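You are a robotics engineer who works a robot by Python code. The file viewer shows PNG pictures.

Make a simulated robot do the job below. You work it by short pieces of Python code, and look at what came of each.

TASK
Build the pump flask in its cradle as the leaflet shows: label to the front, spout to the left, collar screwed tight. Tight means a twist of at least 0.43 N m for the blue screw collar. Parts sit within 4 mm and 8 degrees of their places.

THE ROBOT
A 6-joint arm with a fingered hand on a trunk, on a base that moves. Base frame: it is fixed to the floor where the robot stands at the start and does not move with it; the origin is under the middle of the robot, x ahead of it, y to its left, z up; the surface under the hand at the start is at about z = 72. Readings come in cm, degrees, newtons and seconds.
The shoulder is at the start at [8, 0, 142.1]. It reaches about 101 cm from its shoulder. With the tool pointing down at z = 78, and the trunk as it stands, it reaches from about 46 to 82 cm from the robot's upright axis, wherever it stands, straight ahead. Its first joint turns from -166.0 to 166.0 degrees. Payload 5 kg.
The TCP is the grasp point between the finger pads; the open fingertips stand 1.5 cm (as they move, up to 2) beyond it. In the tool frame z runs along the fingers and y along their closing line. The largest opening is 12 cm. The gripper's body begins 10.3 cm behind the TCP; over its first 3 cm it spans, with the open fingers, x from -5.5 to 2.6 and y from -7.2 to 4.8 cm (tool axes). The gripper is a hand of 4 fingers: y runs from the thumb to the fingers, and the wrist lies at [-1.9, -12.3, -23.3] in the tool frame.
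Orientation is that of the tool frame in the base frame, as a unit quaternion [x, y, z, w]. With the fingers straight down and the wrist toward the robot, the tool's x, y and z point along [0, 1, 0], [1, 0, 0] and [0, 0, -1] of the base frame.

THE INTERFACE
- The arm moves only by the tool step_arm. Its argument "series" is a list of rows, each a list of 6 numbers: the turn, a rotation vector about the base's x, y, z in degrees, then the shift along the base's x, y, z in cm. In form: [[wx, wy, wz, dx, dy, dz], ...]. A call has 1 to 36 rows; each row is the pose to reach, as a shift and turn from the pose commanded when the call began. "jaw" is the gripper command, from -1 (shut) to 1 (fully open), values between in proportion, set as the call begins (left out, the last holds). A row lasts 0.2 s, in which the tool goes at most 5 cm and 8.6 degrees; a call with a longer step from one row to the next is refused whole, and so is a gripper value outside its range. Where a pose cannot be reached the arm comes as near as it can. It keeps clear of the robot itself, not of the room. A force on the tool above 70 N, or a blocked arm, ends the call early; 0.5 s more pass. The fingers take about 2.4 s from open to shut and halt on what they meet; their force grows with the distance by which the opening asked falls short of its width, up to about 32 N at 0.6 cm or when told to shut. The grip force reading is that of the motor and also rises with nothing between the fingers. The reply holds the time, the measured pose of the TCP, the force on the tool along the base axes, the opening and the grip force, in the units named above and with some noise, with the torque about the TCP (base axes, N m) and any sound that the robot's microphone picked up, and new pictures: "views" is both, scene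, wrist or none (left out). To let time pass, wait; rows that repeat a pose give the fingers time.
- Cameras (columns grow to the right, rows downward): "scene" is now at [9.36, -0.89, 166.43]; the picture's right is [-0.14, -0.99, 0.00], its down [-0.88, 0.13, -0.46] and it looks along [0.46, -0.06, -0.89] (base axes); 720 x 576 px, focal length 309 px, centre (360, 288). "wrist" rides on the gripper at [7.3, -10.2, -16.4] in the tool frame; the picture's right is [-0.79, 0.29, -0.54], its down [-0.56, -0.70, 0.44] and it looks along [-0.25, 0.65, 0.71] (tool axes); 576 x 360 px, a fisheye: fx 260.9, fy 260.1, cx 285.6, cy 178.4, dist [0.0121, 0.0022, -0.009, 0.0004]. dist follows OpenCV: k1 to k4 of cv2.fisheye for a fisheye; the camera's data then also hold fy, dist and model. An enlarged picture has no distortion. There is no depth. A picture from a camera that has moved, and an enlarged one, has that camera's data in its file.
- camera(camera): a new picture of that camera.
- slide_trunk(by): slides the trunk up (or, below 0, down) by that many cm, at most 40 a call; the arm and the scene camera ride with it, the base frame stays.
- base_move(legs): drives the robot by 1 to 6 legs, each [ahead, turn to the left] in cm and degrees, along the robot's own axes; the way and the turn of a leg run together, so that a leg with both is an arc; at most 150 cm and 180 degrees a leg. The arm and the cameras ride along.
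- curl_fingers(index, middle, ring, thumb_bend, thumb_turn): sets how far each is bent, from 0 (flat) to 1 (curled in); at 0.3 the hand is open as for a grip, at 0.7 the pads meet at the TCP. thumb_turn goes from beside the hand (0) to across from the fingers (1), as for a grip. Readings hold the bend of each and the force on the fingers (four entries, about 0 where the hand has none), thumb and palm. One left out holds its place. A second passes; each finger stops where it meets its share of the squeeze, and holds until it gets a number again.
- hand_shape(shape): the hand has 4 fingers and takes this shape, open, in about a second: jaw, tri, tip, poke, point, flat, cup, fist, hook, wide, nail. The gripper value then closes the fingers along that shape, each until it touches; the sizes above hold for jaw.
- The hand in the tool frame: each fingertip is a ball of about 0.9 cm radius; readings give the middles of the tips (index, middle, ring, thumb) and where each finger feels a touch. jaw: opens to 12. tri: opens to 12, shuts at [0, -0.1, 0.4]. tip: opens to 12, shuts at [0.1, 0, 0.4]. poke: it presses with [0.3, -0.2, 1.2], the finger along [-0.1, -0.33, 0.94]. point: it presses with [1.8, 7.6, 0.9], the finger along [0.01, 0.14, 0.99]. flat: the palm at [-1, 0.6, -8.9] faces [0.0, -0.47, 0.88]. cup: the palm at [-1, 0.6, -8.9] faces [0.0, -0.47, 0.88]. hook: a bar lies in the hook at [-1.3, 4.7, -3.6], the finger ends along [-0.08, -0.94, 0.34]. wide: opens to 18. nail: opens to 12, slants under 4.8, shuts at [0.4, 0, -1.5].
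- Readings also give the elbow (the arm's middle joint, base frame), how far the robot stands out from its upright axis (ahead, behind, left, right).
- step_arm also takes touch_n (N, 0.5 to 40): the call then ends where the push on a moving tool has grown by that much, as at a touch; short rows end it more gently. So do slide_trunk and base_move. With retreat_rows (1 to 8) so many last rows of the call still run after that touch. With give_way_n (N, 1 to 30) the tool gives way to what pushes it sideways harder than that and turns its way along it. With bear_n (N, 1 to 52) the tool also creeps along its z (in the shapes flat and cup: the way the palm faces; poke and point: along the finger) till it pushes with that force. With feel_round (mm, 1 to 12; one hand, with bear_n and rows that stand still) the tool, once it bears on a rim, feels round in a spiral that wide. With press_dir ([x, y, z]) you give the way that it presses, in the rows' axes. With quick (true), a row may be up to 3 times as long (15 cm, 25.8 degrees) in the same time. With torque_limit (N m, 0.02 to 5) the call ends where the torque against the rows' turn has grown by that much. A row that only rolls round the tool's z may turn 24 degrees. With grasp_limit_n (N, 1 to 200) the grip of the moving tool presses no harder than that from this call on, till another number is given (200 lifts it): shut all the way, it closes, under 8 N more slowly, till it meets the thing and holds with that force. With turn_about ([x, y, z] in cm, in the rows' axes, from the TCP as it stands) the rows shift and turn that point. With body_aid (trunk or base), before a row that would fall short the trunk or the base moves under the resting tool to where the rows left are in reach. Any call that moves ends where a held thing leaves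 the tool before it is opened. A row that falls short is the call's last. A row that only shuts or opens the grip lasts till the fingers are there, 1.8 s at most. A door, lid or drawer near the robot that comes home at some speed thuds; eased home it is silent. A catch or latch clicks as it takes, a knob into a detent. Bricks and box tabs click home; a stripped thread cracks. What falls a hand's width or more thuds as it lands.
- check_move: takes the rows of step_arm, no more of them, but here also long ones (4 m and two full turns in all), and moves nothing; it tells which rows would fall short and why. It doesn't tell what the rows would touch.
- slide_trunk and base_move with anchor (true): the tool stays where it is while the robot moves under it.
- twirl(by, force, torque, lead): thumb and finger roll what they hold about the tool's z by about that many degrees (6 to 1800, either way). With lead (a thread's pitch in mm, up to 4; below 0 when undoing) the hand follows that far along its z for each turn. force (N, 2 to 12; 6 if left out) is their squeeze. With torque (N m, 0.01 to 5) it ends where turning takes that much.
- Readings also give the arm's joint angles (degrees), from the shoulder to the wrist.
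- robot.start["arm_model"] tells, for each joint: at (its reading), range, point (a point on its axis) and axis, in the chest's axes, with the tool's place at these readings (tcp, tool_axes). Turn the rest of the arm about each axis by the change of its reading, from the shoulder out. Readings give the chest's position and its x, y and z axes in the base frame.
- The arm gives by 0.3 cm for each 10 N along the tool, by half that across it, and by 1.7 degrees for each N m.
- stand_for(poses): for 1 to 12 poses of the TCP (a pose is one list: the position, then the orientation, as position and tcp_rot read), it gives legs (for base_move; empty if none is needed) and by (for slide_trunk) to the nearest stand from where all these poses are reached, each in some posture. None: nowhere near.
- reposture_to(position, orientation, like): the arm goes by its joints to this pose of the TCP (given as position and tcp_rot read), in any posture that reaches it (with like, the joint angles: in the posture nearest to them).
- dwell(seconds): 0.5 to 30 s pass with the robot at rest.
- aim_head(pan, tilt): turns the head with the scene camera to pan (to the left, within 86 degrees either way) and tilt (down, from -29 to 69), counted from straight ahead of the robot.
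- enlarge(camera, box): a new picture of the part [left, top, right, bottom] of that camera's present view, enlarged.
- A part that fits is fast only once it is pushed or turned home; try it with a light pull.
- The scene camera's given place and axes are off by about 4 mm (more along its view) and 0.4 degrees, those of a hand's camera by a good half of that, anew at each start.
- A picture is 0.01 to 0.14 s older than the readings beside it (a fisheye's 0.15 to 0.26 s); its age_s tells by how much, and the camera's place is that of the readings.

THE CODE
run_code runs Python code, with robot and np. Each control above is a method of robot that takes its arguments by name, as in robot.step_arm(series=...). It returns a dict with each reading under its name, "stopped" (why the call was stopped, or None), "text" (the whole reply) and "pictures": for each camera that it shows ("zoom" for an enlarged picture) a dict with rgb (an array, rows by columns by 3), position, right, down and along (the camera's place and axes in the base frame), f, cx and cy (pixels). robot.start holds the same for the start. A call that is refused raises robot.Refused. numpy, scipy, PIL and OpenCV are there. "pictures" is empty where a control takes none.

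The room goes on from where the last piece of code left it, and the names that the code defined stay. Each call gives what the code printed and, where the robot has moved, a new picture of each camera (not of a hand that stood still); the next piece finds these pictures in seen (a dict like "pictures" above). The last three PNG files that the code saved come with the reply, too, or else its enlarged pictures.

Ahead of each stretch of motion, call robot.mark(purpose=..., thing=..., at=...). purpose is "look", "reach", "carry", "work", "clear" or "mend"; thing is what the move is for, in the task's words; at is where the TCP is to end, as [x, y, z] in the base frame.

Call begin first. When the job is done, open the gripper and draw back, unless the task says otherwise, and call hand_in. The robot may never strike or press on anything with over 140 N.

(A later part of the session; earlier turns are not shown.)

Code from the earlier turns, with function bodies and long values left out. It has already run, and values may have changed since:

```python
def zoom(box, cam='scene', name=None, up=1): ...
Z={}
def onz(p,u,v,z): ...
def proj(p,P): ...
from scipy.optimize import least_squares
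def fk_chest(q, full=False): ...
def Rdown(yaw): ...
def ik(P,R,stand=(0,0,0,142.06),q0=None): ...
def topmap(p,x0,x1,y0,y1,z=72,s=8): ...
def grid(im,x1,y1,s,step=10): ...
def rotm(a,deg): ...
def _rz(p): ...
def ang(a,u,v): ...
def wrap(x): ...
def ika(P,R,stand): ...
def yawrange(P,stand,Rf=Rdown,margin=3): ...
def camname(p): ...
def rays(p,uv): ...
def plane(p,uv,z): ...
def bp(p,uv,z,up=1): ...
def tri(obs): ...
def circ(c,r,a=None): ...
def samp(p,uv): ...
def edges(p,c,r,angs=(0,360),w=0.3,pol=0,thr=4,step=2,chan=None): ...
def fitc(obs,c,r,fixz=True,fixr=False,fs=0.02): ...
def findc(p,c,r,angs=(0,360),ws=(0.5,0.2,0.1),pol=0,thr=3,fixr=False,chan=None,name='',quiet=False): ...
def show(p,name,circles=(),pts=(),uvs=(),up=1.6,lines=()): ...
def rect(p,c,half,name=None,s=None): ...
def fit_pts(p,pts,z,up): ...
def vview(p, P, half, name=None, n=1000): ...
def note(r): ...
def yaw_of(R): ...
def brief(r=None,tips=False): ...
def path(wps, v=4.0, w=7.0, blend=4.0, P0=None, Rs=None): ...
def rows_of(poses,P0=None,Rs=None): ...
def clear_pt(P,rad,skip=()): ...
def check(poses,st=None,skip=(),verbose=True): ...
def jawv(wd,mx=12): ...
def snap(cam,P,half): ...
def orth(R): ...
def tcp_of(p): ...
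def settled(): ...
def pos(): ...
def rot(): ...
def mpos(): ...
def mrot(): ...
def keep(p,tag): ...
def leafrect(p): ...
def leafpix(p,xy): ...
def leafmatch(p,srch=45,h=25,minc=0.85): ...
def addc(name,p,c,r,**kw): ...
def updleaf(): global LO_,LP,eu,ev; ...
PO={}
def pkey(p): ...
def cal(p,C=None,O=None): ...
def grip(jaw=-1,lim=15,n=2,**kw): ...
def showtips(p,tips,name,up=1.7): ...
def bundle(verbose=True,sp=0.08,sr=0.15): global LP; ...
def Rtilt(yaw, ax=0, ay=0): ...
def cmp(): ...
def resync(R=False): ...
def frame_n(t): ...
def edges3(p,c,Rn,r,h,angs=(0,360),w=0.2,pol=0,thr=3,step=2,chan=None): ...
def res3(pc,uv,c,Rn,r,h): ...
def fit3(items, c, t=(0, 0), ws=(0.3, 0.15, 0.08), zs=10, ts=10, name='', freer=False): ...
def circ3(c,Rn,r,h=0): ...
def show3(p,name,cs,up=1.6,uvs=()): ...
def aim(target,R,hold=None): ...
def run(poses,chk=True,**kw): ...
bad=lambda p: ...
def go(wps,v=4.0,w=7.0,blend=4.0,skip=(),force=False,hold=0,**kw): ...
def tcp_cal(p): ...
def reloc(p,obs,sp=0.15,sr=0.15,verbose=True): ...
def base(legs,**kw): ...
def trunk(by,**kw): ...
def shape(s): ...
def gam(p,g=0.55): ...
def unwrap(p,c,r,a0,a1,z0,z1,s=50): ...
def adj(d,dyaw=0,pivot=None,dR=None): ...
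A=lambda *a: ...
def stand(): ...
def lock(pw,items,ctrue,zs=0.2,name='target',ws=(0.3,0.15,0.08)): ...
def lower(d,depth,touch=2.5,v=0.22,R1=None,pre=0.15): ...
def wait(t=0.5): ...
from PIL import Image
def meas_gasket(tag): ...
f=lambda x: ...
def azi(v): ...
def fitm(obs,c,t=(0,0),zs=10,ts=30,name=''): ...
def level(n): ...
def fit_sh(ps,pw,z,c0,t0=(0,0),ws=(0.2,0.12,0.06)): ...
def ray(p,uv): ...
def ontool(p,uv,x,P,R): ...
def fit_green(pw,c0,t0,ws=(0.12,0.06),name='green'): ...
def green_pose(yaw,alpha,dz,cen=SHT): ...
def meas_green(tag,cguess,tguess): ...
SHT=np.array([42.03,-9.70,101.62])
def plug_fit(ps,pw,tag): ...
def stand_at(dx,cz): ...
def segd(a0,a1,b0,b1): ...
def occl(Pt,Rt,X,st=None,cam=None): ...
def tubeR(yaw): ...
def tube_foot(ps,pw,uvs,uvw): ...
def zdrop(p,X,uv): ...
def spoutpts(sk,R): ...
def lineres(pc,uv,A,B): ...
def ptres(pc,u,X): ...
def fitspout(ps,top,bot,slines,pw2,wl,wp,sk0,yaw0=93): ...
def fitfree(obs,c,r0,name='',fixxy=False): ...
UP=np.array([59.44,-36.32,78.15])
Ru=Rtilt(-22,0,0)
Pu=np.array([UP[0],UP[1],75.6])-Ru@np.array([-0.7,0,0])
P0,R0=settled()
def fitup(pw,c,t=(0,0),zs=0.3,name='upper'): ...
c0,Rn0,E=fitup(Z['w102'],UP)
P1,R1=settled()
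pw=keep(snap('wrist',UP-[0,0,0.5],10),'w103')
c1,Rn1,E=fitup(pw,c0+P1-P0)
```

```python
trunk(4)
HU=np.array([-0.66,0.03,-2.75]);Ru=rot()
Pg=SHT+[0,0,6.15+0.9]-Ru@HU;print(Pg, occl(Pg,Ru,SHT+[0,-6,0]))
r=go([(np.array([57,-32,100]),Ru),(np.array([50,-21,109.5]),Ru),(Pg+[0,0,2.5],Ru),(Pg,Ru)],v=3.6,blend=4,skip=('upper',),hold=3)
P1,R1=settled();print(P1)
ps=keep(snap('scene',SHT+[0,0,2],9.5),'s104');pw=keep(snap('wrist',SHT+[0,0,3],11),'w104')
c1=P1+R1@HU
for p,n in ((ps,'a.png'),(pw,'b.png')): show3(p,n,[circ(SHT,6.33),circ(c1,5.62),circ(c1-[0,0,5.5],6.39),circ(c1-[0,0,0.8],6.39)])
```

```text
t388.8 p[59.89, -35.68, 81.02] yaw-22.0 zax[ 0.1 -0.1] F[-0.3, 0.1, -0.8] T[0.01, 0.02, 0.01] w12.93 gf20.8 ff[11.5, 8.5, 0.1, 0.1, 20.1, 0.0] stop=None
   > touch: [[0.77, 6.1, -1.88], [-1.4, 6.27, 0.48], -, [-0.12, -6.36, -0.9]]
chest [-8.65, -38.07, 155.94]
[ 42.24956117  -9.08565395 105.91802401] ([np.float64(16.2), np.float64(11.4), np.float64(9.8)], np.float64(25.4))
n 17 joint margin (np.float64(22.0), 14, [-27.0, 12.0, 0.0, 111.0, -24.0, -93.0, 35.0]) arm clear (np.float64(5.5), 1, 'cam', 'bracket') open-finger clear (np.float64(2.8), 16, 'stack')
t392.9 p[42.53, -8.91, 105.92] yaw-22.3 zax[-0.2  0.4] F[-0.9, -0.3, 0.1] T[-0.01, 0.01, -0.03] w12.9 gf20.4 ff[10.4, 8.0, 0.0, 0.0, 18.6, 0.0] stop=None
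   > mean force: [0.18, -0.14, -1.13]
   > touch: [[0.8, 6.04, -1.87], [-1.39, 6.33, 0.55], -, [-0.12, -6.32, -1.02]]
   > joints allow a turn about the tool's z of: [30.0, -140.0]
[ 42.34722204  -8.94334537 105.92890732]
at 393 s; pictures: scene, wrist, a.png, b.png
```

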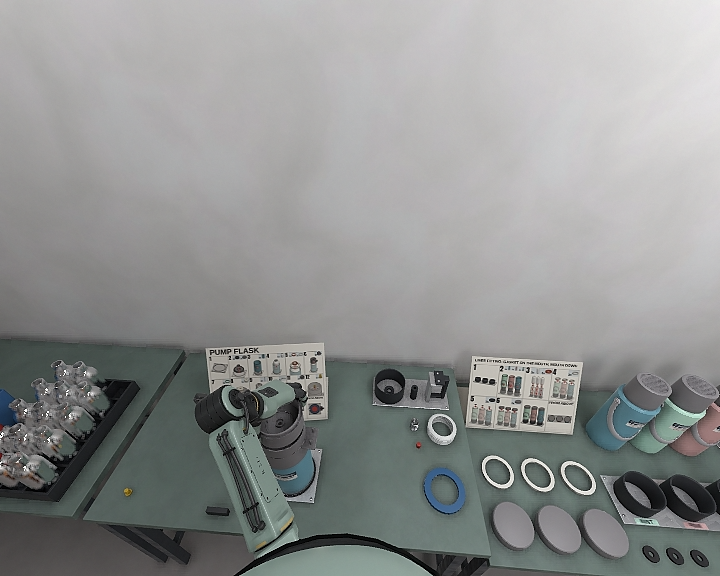

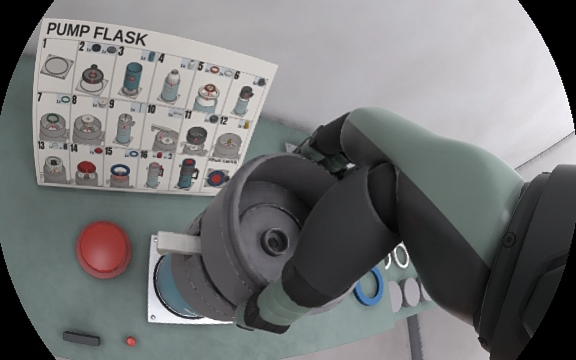

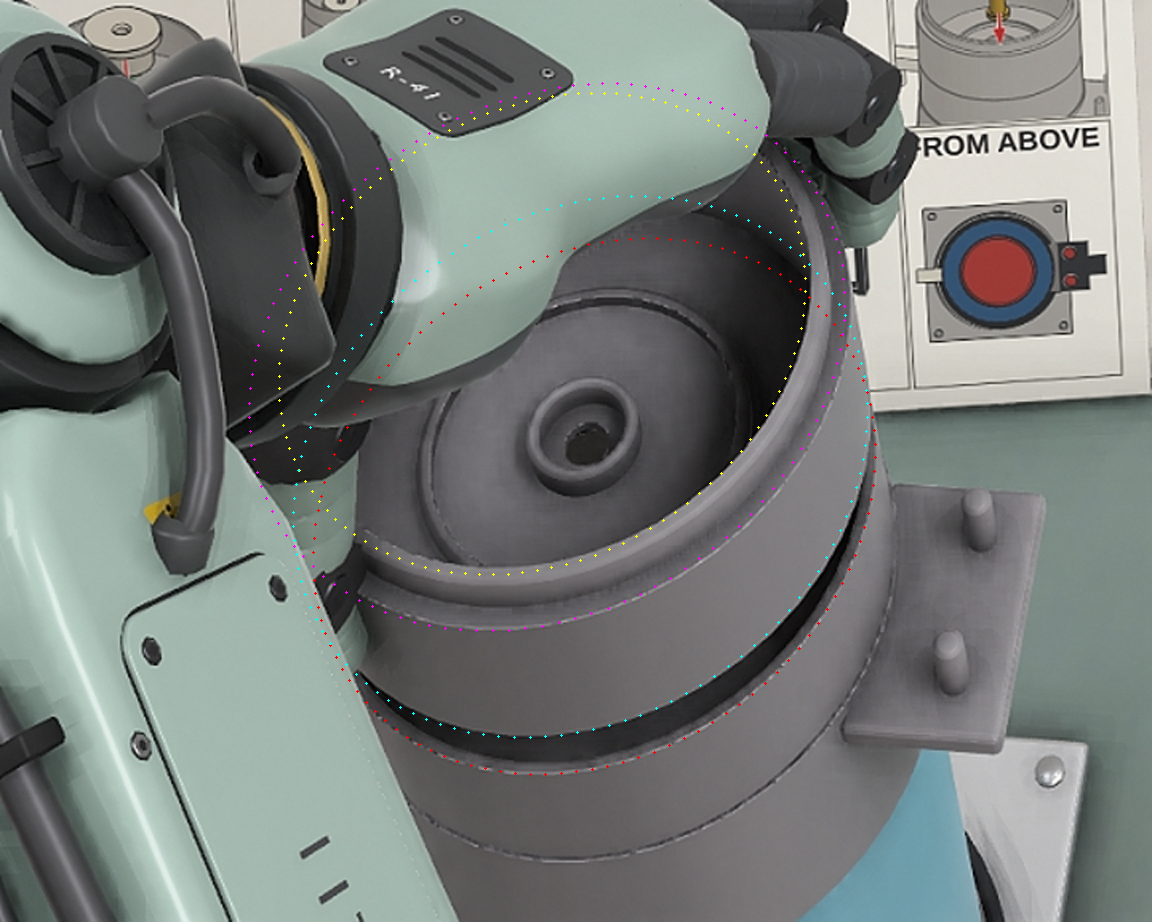

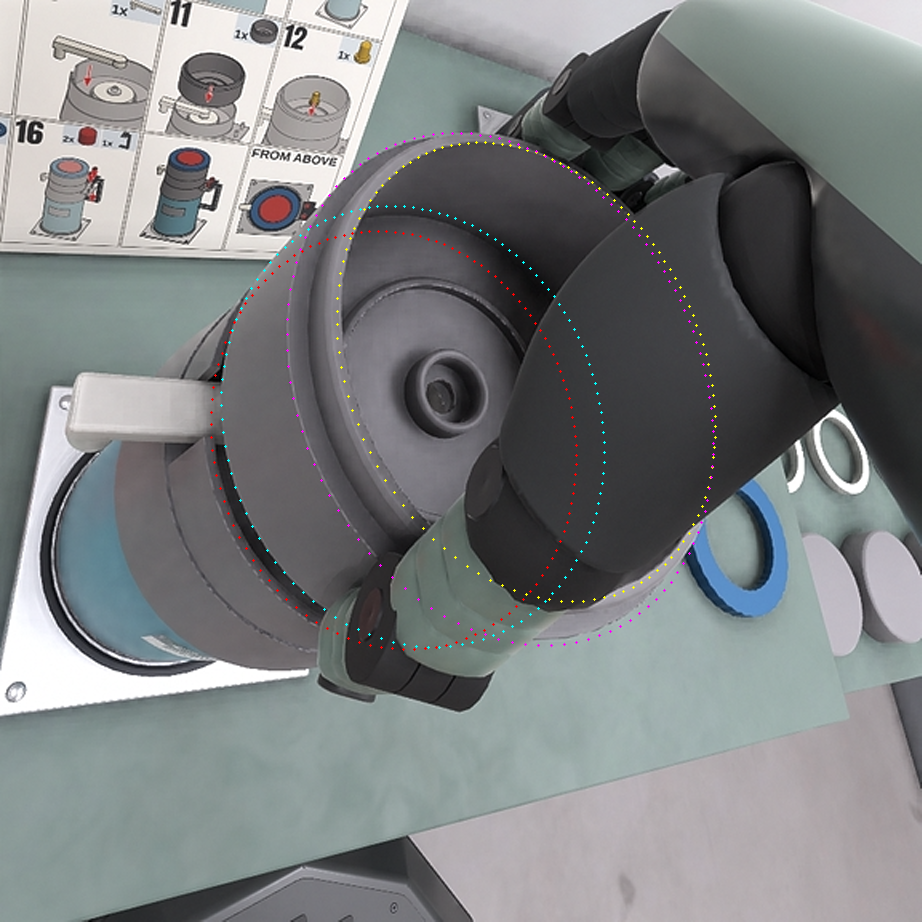

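```python
PO.clear()
cS,_,E=fit3([(ps,6.33,0,(165,290),-1),(ps,6.1,0,(165,280),1)],SHT,ws=(0.15,0.08),zs=0.02,ts=0.05,name='shoulder scene')
off=lock(pw,[(pw,6.33,0,(108,165),-1),(pw,6.1,0,(108,160),1)],SHT,zs=0.05,ws=(0.15,0.1,0.08));print(off)
itS=[(ps,5.62,0,(155,320),1),(ps,6.39,-0.8,(155,280),-1),(ps,6.39,-5.5,(160,275),-1),(ps,0.96,-4.75,(0,360,),1)]
itW=[(pw,5.62,0,(20,175),1),(pw,6.39,-0.8,(95,150),-1),(pw,6.39,-5.5,(105,160),-1),(pw,0.96,-4.75,(0,360),1)]
cA,RnA,E=fit3(itS+itW,c1,ws=(0.2,0.12,0.08),name='both')
fit3(itS,cA,ws=(0.12,0.08),zs=0.03,name='scene');fit3(itW,cA,ws=(0.12,0.08),zs=0.03,name='wrist')
bot=cA-RnA[:,2]*6.15;print('spigot bottom',bot.round(2),'delta',(cS-bot).round(2))
for p,n,e in ((ps,'a.png',E[:4]),(pw,'b.png',E[4:])): show3(p,n,[circ(SHT,6.33),circ3(cA,RnA,5.62,0),circ3(cA,RnA,6.39,-5.5),circ3(cA,RnA,6.39,-0.8)],uvs=e)
```

```text
shoulder scene c [ 42.013  -9.671 101.62 ] tilt(rx,ry) [ 0. -0.] dr -0.0 n 84 [33, 58] rms 0.02
target c [ 41.952  -9.573 101.623] tilt(rx,ry) [0. 0.] dr 0.0 n 26 [5, 24] rms 0.022
[ 0.07821736 -0.12749088 -0.00254409]
both c [ 42.139  -9.701 108.833] tilt(rx,ry) [ 0.33 -0.75] dr 0.012 n 503 [57, 36, 58, 180, 61, 22, 23, 180] rms 0.02
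scene c [ 41.779  -9.944 109.66 ] tilt(rx,ry) [0.01 0.05] dr 0.0 n 303 [74, 21, 58, 180] rms 0.016
wrist c [ 42.135  -9.678 108.858] tilt(rx,ry) [ 0.13 -0.98] dr 0.0 n 222 [61, 22, 23, 180] rms 0.018
spigot bottom [ 42.22  -9.67 102.68] delta [-0.21 -0.01 -1.06]
at 393 s; pictures: a.png, b.png
```

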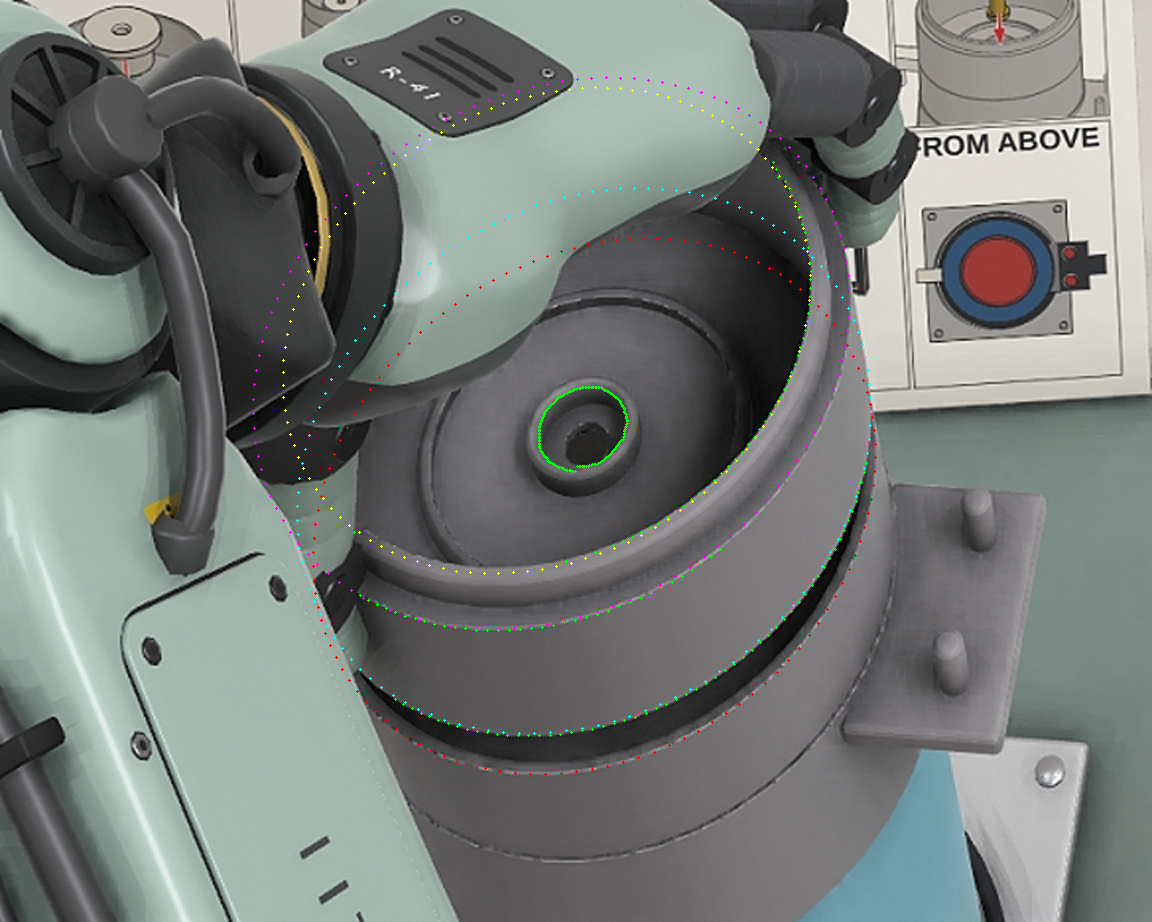

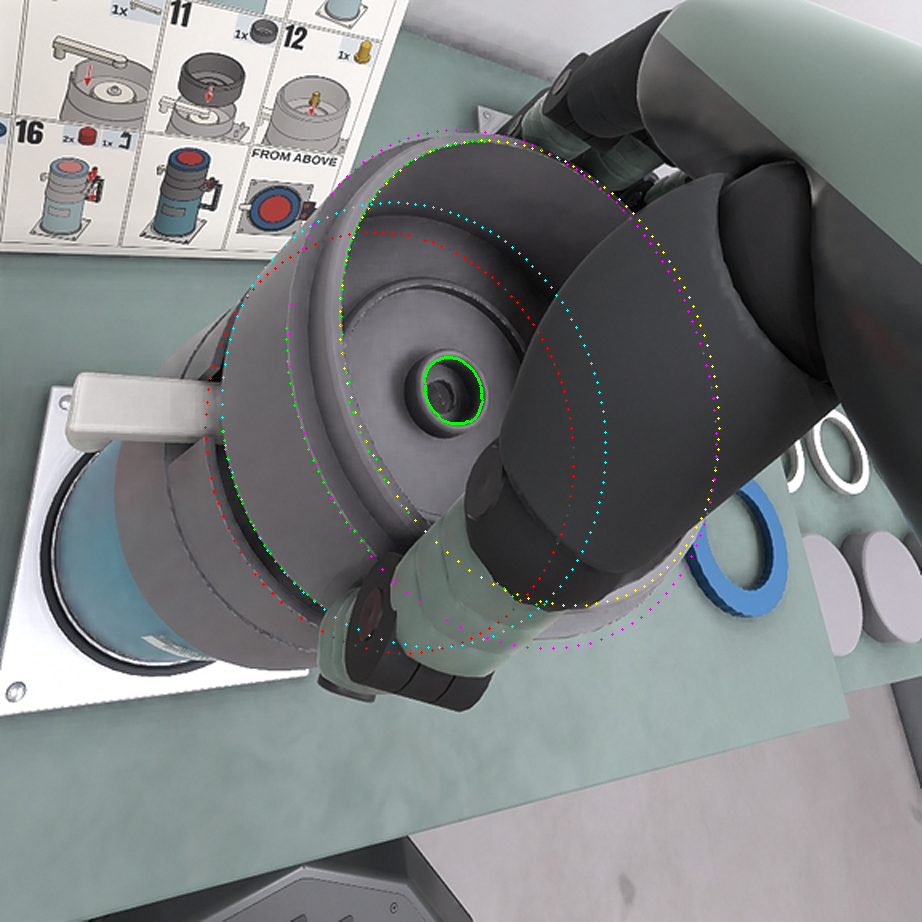

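```python
PO.clear();resync()
r=lower([-0.16,0,0],2.0,touch=4.0,v=0.2,R1=rotm([0,1,0],0.5)@rot(),pre=0.1);wait(0.5)
P2,R2=settled();print(P2,P2-P1)
ps=keep(snap('scene',SHT+[0,0,2],9.5),'s105');pw=keep(snap('wrist',SHT+[0,0,3],11),'w105')
c1=SHT+[0,0,5.5]
for p,n in ((ps,'a.png'),(pw,'b.png')): show3(p,n,[circ(SHT,6.33),circ(c1,5.62),circ(c1-[0,0,0.8],6.39)])
```

```text
t395.8 p[42.35, -9.07, 104.44] yaw-22.2 zax[-0.2 -0.1] F[1.0, 1.1, -0.6] T[-0.14, -0.34, 0.07] w12.91 gf20.0 ff[10.6, 8.4, 0.0, 0.1, 18.3, 0.0] stop=stopped in row 12: the force on the tool changed by as much as was asked; the commanded pose now lies on the row's line, as far along as the tool got
   tips [[0.74, 7.03, 0.18], [-1.42, 6.88, 0.46], [-3.59, 6.69, 0.0], [-0.04, -7.05, 0.05]] bend [0.31, 0.3, 0.32, 0.37, 0.97]
   > touch: [[0.76, 6.15, -1.85], [-1.31, 6.29, 0.53], -, [0.01, -6.3, -1.26]]
   > joints allow a turn about the tool's z of: [30.0, -150.0]
   > heard: snap
   > stopped in row 12: the force on the tool changed by as much as was asked; the commanded pose now lies on the row's line, as far along as the tool got
   went [-0.29 -0.22 -1.46]
t396.3 p[42.36, -9.09, 104.45] yaw-22.2 zax[-0.2 -0.1] F[1.4, 1.4, -2.5] T[-0.12, -0.33, 0.12] w12.91 gf20.3 ff[10.5, 8.5, 0.1, 0.0, 18.3, 0.0] stop=None
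   > mean force: [1.91, 1.08, -1.3]
   > touch: [[0.76, 6.11, -1.86], [-1.26, 6.28, 0.52], -, [-0.11, -6.34, -1.23]]
[ 42.06681936  -9.18549491 104.48231125] [-0.28040268 -0.24214953 -1.44659606]
at 396 s; pictures: scene, wrist, a.png, b.png
```

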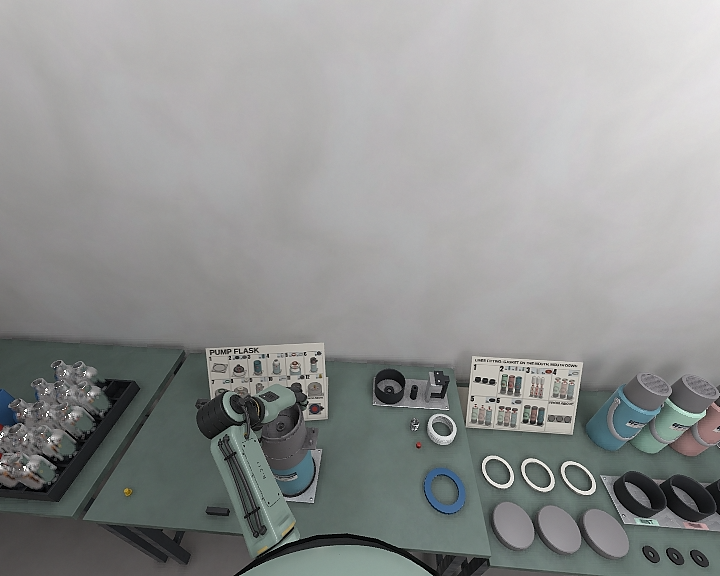

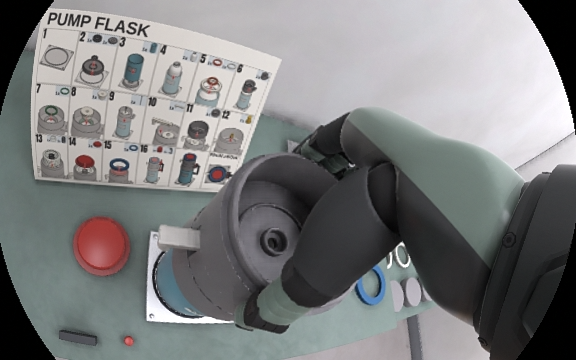

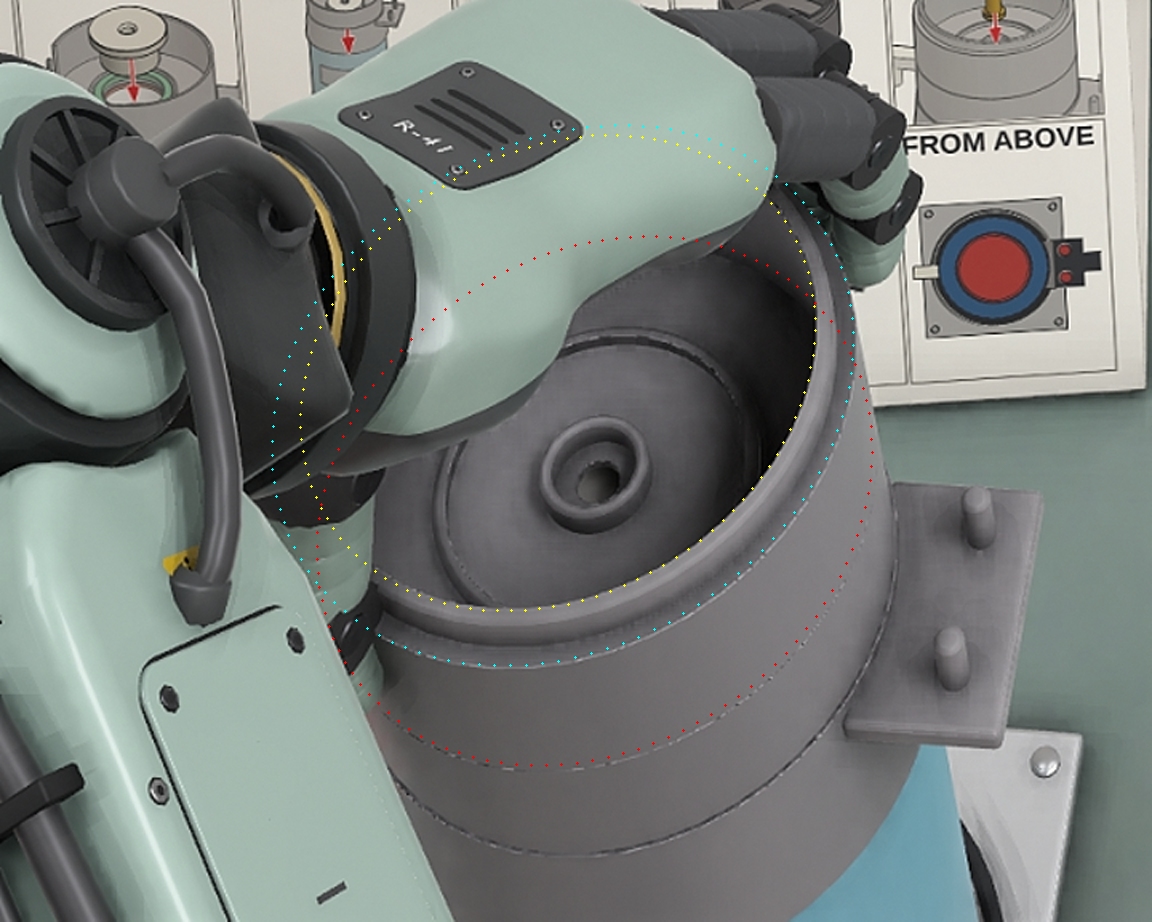

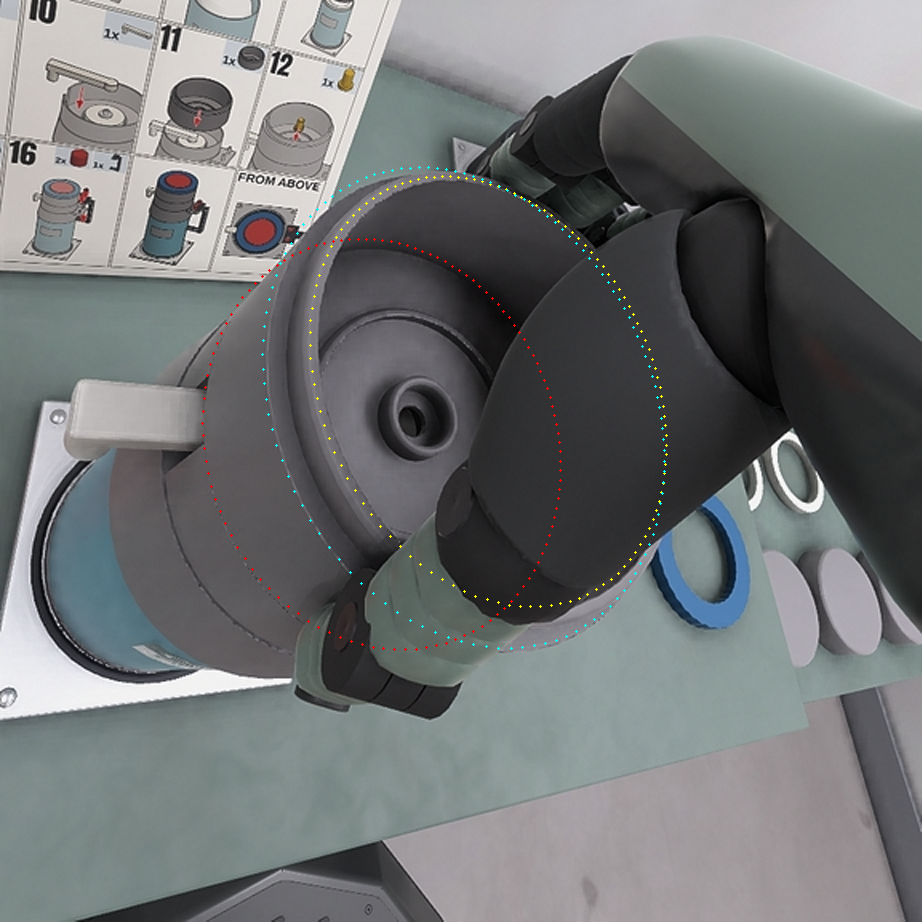

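```python
robot.mark(purpose='work',thing='upper housing',at=[42.1,-9.1,104.6])
resync();P0=pos();R0=rot()
r=run([(P0+np.array([0.08,0.05,0.05*i]),R0) for i in range(1,6)],touch_n=3.0,chk=False);brief(r);wait(0.5)
VA=np.array([29.9,40,72.0])
pv=keep(snap('scene',VA+[0,0,1],3),'valveS4')
show3(pv,'a.png',[circ(VA,0.95),circ(VA+[0,0,2.3],0.6)])
show3(Z['valveW'],'b.png',[circ(VA,0.95),circ(VA+[0,0,2.3],0.6)])
show3(Z['valveS2'],'c.png',[circ(VA,0.95),circ(VA+[0,0,2.3],0.6)])
print(Z['valveW']['position'],Z['valveS2']['position'],Z['valveS3']['position'],pv['position'])
```

```text
t397.8 p[42.38, -9.01, 104.38] yaw-22.2 zax[ 0.2 -0.3] F[0.2, 0.8, -1.3] T[-0.11, -0.24, -0.05] w12.77 gf19.6 ff[12.0, 8.7, 0.0, 0.0, 21.3, 0.0] stop=stopped in row 5: the force on the tool changed by as much as was asked; the commanded pose now lies on the row's line, as far along as the tool got
   > touch: [[0.91, 6.0, -1.9], [-1.31, 6.2, 0.65], -, [0.07, -6.43, -1.22]]
   > joints allow a turn about the tool's z of: [30.0, -150.0]
   > stopped in row 5: the force on the tool changed by as much as was asked; the commanded pose now lies on the row's line, as far along as the tool got
t398.3 p[42.41, -8.97, 104.38] yaw-22.4 zax[ 0.1 -0.1] F[0.6, 1.0, -2.1] T[-0.14, -0.28, -0.03] w12.77 gf20.0 ff[12.1, 8.6, 0.0, 0.0, 21.1, 0.0] stop=None
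   > mean force: [0.27, 0.98, -2.43]
   > touch: [[0.92, 6.13, -1.81], [-1.29, 6.15, 0.6], -, [0.03, -6.36, -1.2]]
[19.12 40.98 93.33] [  2.87 -36.04 169.74] [  2.87 -36.04 143.73] [  2.9  -36.   183.58]
at 398 s; pictures: scene, wrist, a.png, b.png, c.png
```

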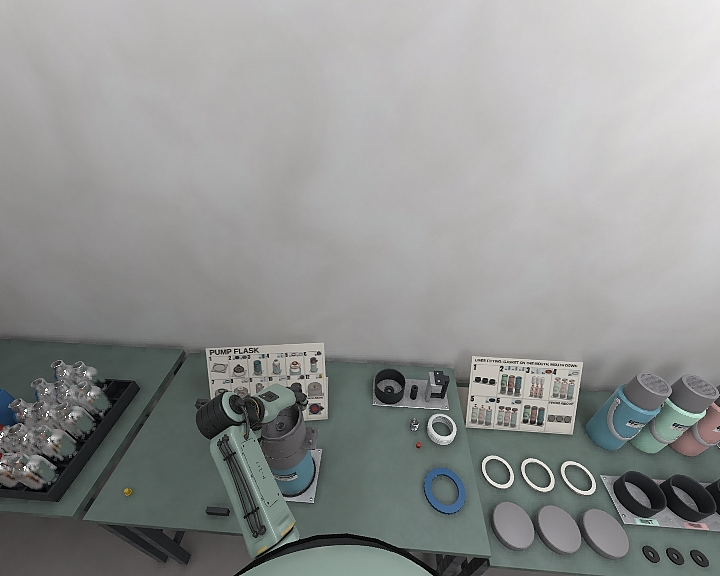

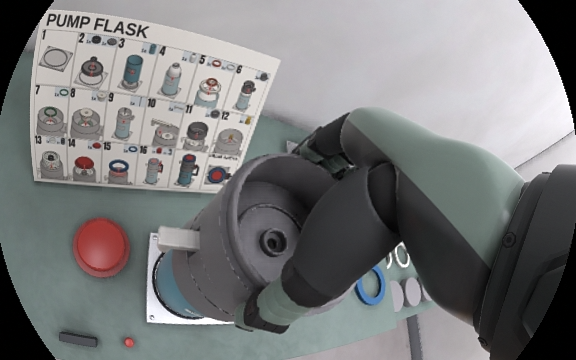

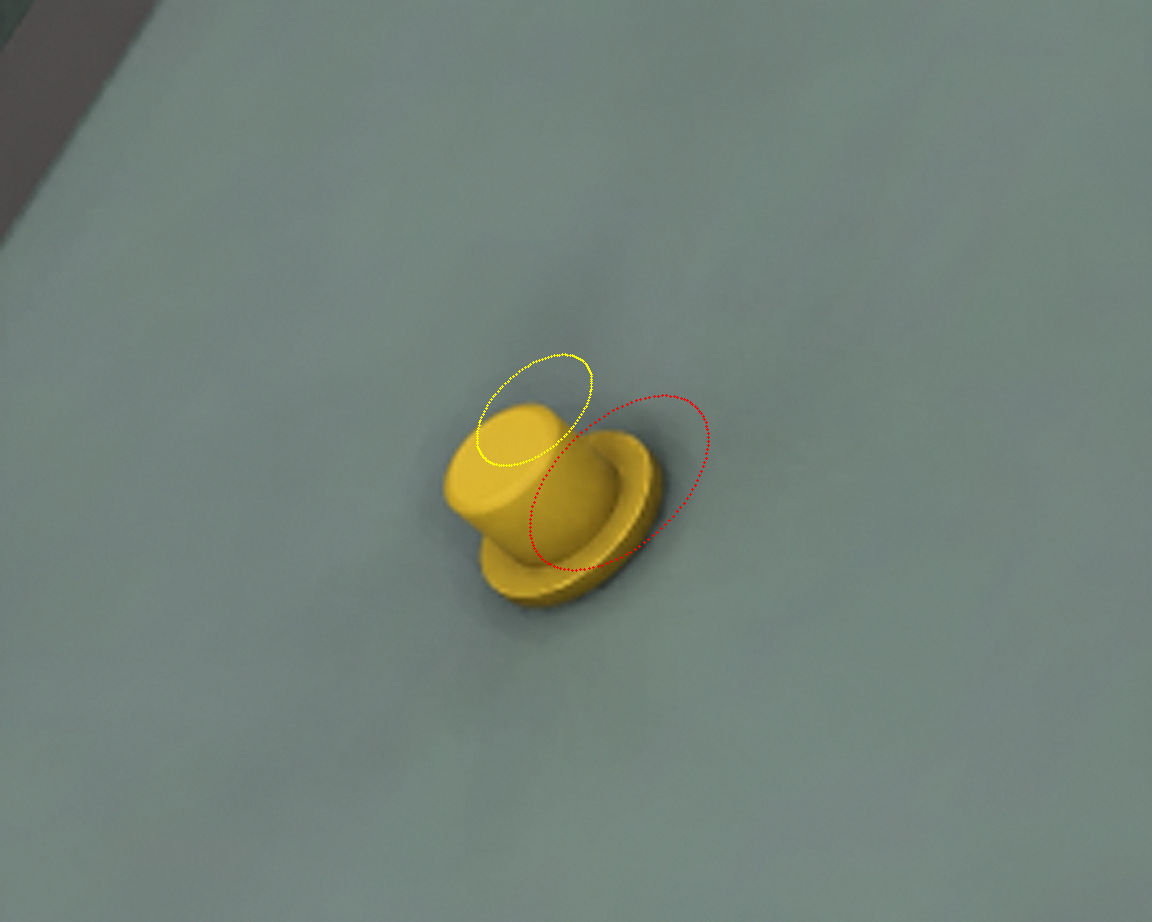

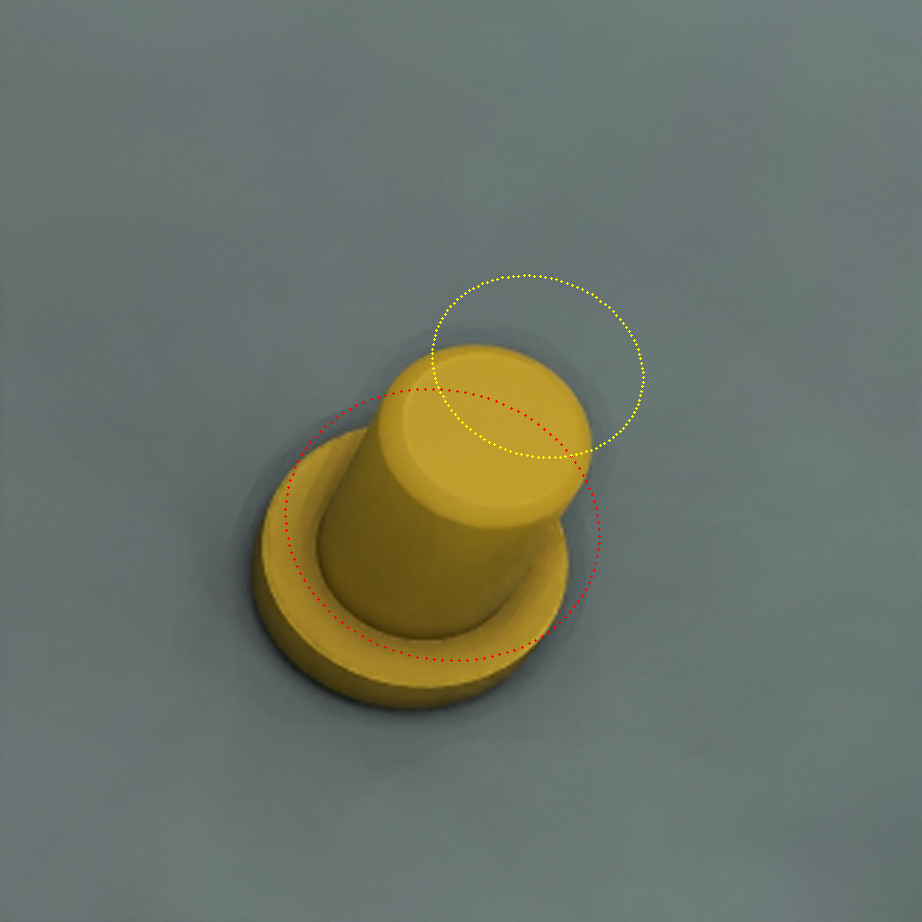

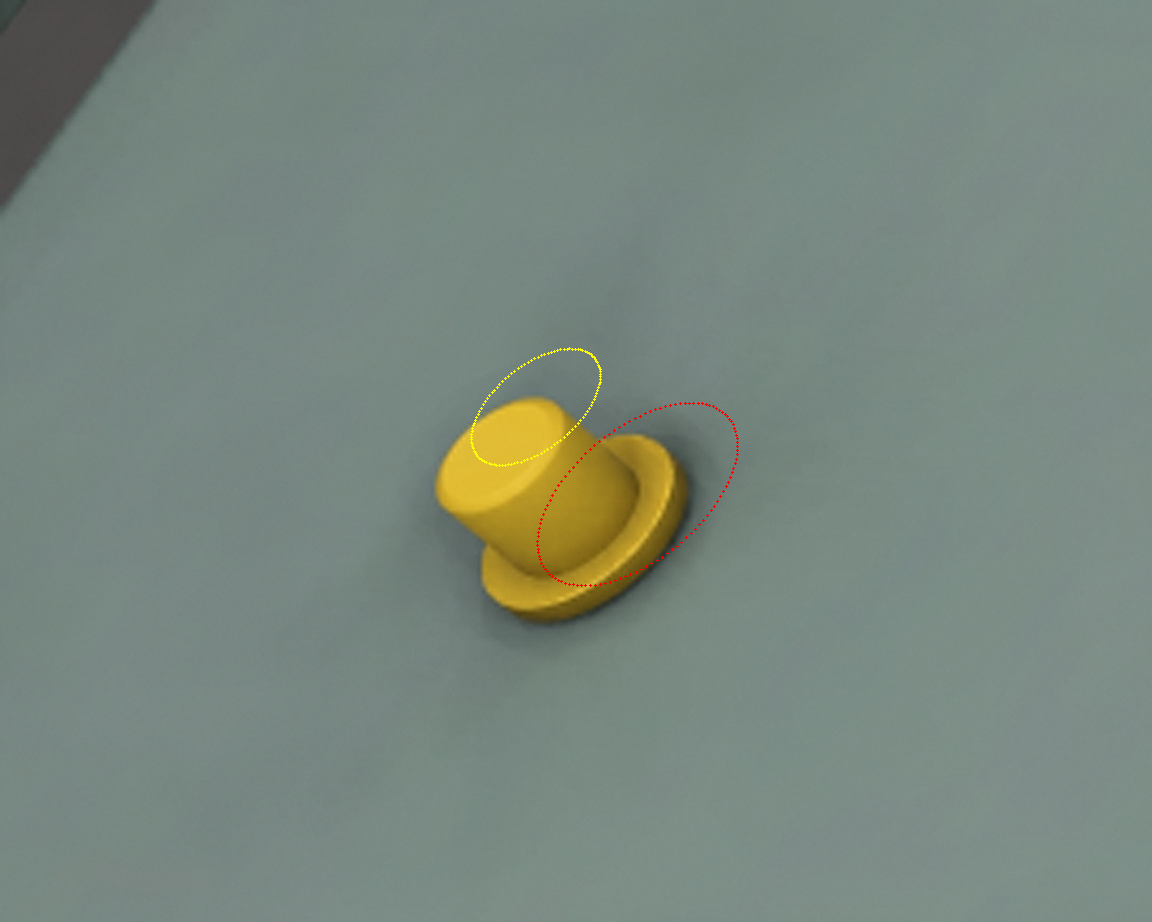

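```python
pvw=Z['valveW'];pv2=Z['valveS2']
def fitcirc(p,uv,z,c,r,s=1.6):
    pc=cal(p);uv=np.array(uv,float)/s
    o=least_squares(lambda x:res3(pc,uv,np.r_[x[:2],z],np.eye(3),x[2],0),np.r_[c[:2],r]);return o.x.round(3)
print('S4 bottom',fitcirc(pv,[(540,606),(580,596),(620,567),(650,530),(663,490)],72.0,VA,0.95))
print('W bottom',fitcirc(pvw,[(253,570),(262,622),(300,672),(350,700),(410,710),(470,697),(515,668)],72.0,VA,0.95))
for z in (72.3,72.4):
    print(z,'S4 ftop',fitcirc(pv,[(482,565),(500,591),(530,598),(580,583),(625,543),(652,490),(648,452),(620,431),(595,433)],z,VA,0.95),'W ftop',fitcirc(pvw,[(365,430),(300,460),(262,540),(290,623),(350,673),(420,688),(500,668),(555,615),(568,565)],z,VA,0.95))
for z in (73.8,73.9,74.0,74.1):
    print(z,'S4 top',fitcirc(pv,[(445,490),(465,442),(505,412),(535,404),(560,425),(552,460),(510,500),(468,515)],z,VA,0.6),'W top',fitcirc(pvw,[(378,420),(410,365),(470,345),(550,372),(592,445),(565,505),(495,527),(415,495)],z,VA,0.6))
st=stand();print(st)
for ch in (118,122,126,130):
    s2=list(st);s2[3]=ch;print(ch,yawrange(np.array([29.6,40.2,73.9]),s2,margin=8))
```

```text
S4 bottom [29.413 40.137  0.872]
W bottom [29.408 40.083  0.87 ]
72.3 S4 ftop [29.422 40.162  0.909] W ftop [29.473 40.082  0.899]
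72.4 S4 ftop [29.397 40.093  0.908] W ftop [29.423 40.085  0.895]
73.8 S4 top [29.494 40.355  0.593] W top [29.612 40.075  0.602]
73.9 S4 top [29.469 40.285  0.593] W top [29.558 40.079  0.599]
74.0 S4 top [29.444 40.215  0.592] W top [29.503 40.082  0.596]
74.1 S4 top [29.419 40.146  0.592] W top [29.448 40.086  0.593]
(-8.67, -37.89, np.float64(15.503868715486194), 155.84)
118 [(30, 90)]
122 [(40, 80)]
126 -
130 -
at 398 s; pictures: none, as the robot has not moved
```

```python
VA=np.array([29.42,40.11,72.0])
p=Z['w99'];Pq,Rq=tcp_of(p) if False else (np.array([40.22351363,-8.63512584,102.46721761]),Rtilt(3.0,3.1,0))
A=lambda u,v:np.array([u,v])/1.6
for n,uv,x in [('index tip',(622,408),1.03),('index DIP disc',(630,280),2.0),('index PIP disc',(753,122),2.1),('thumb IP disc',(575,690),1.0),('thumb MCP disc',(718,680),1.15),('middle tip',(727,487),-1.03)]:
    print(n,ontool(p,A(*uv),x,Pq,Rq))
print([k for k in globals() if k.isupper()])
print(robot.start.keys())
```

```text
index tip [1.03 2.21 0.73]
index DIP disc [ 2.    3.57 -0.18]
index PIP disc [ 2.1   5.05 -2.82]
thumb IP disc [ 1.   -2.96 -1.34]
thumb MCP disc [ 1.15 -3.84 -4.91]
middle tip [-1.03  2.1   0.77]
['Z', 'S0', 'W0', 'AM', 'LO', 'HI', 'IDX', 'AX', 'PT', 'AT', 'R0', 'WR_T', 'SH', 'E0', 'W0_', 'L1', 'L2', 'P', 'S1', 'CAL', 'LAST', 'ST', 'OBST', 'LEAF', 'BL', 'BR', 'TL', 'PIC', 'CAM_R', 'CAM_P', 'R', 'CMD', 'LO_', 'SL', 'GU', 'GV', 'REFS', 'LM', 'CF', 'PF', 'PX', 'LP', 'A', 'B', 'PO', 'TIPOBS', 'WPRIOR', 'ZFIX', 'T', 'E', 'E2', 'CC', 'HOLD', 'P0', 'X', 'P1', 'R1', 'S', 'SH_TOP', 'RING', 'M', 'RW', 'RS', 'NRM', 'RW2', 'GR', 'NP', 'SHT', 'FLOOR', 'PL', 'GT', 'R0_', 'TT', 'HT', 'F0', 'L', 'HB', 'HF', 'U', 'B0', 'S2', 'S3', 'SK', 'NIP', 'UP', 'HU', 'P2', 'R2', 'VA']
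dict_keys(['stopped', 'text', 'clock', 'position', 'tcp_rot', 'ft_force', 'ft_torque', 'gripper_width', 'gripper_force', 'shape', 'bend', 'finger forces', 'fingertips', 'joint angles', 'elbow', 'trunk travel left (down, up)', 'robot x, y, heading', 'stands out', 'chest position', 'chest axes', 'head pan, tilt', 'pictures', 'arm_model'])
at 398 s; pictures: none, as the robot has not moved
```

```python
pa=keep(snap('scene',[62.5,-54,74],7.5),'belS4');show3(pa,'a.png',[])
im=Image.fromarray(Z['belW2']['rgb']);im.resize((1000,int(1000*im.height/im.width)),Image.LANCZOS).save('b.png')
pc_=keep(snap('scene',[44,-58.5,73],8),'colS4');show3(pc_,'c.png',[])
```

```text
at 398 s; pictures: a.png, b.png, c.png
```

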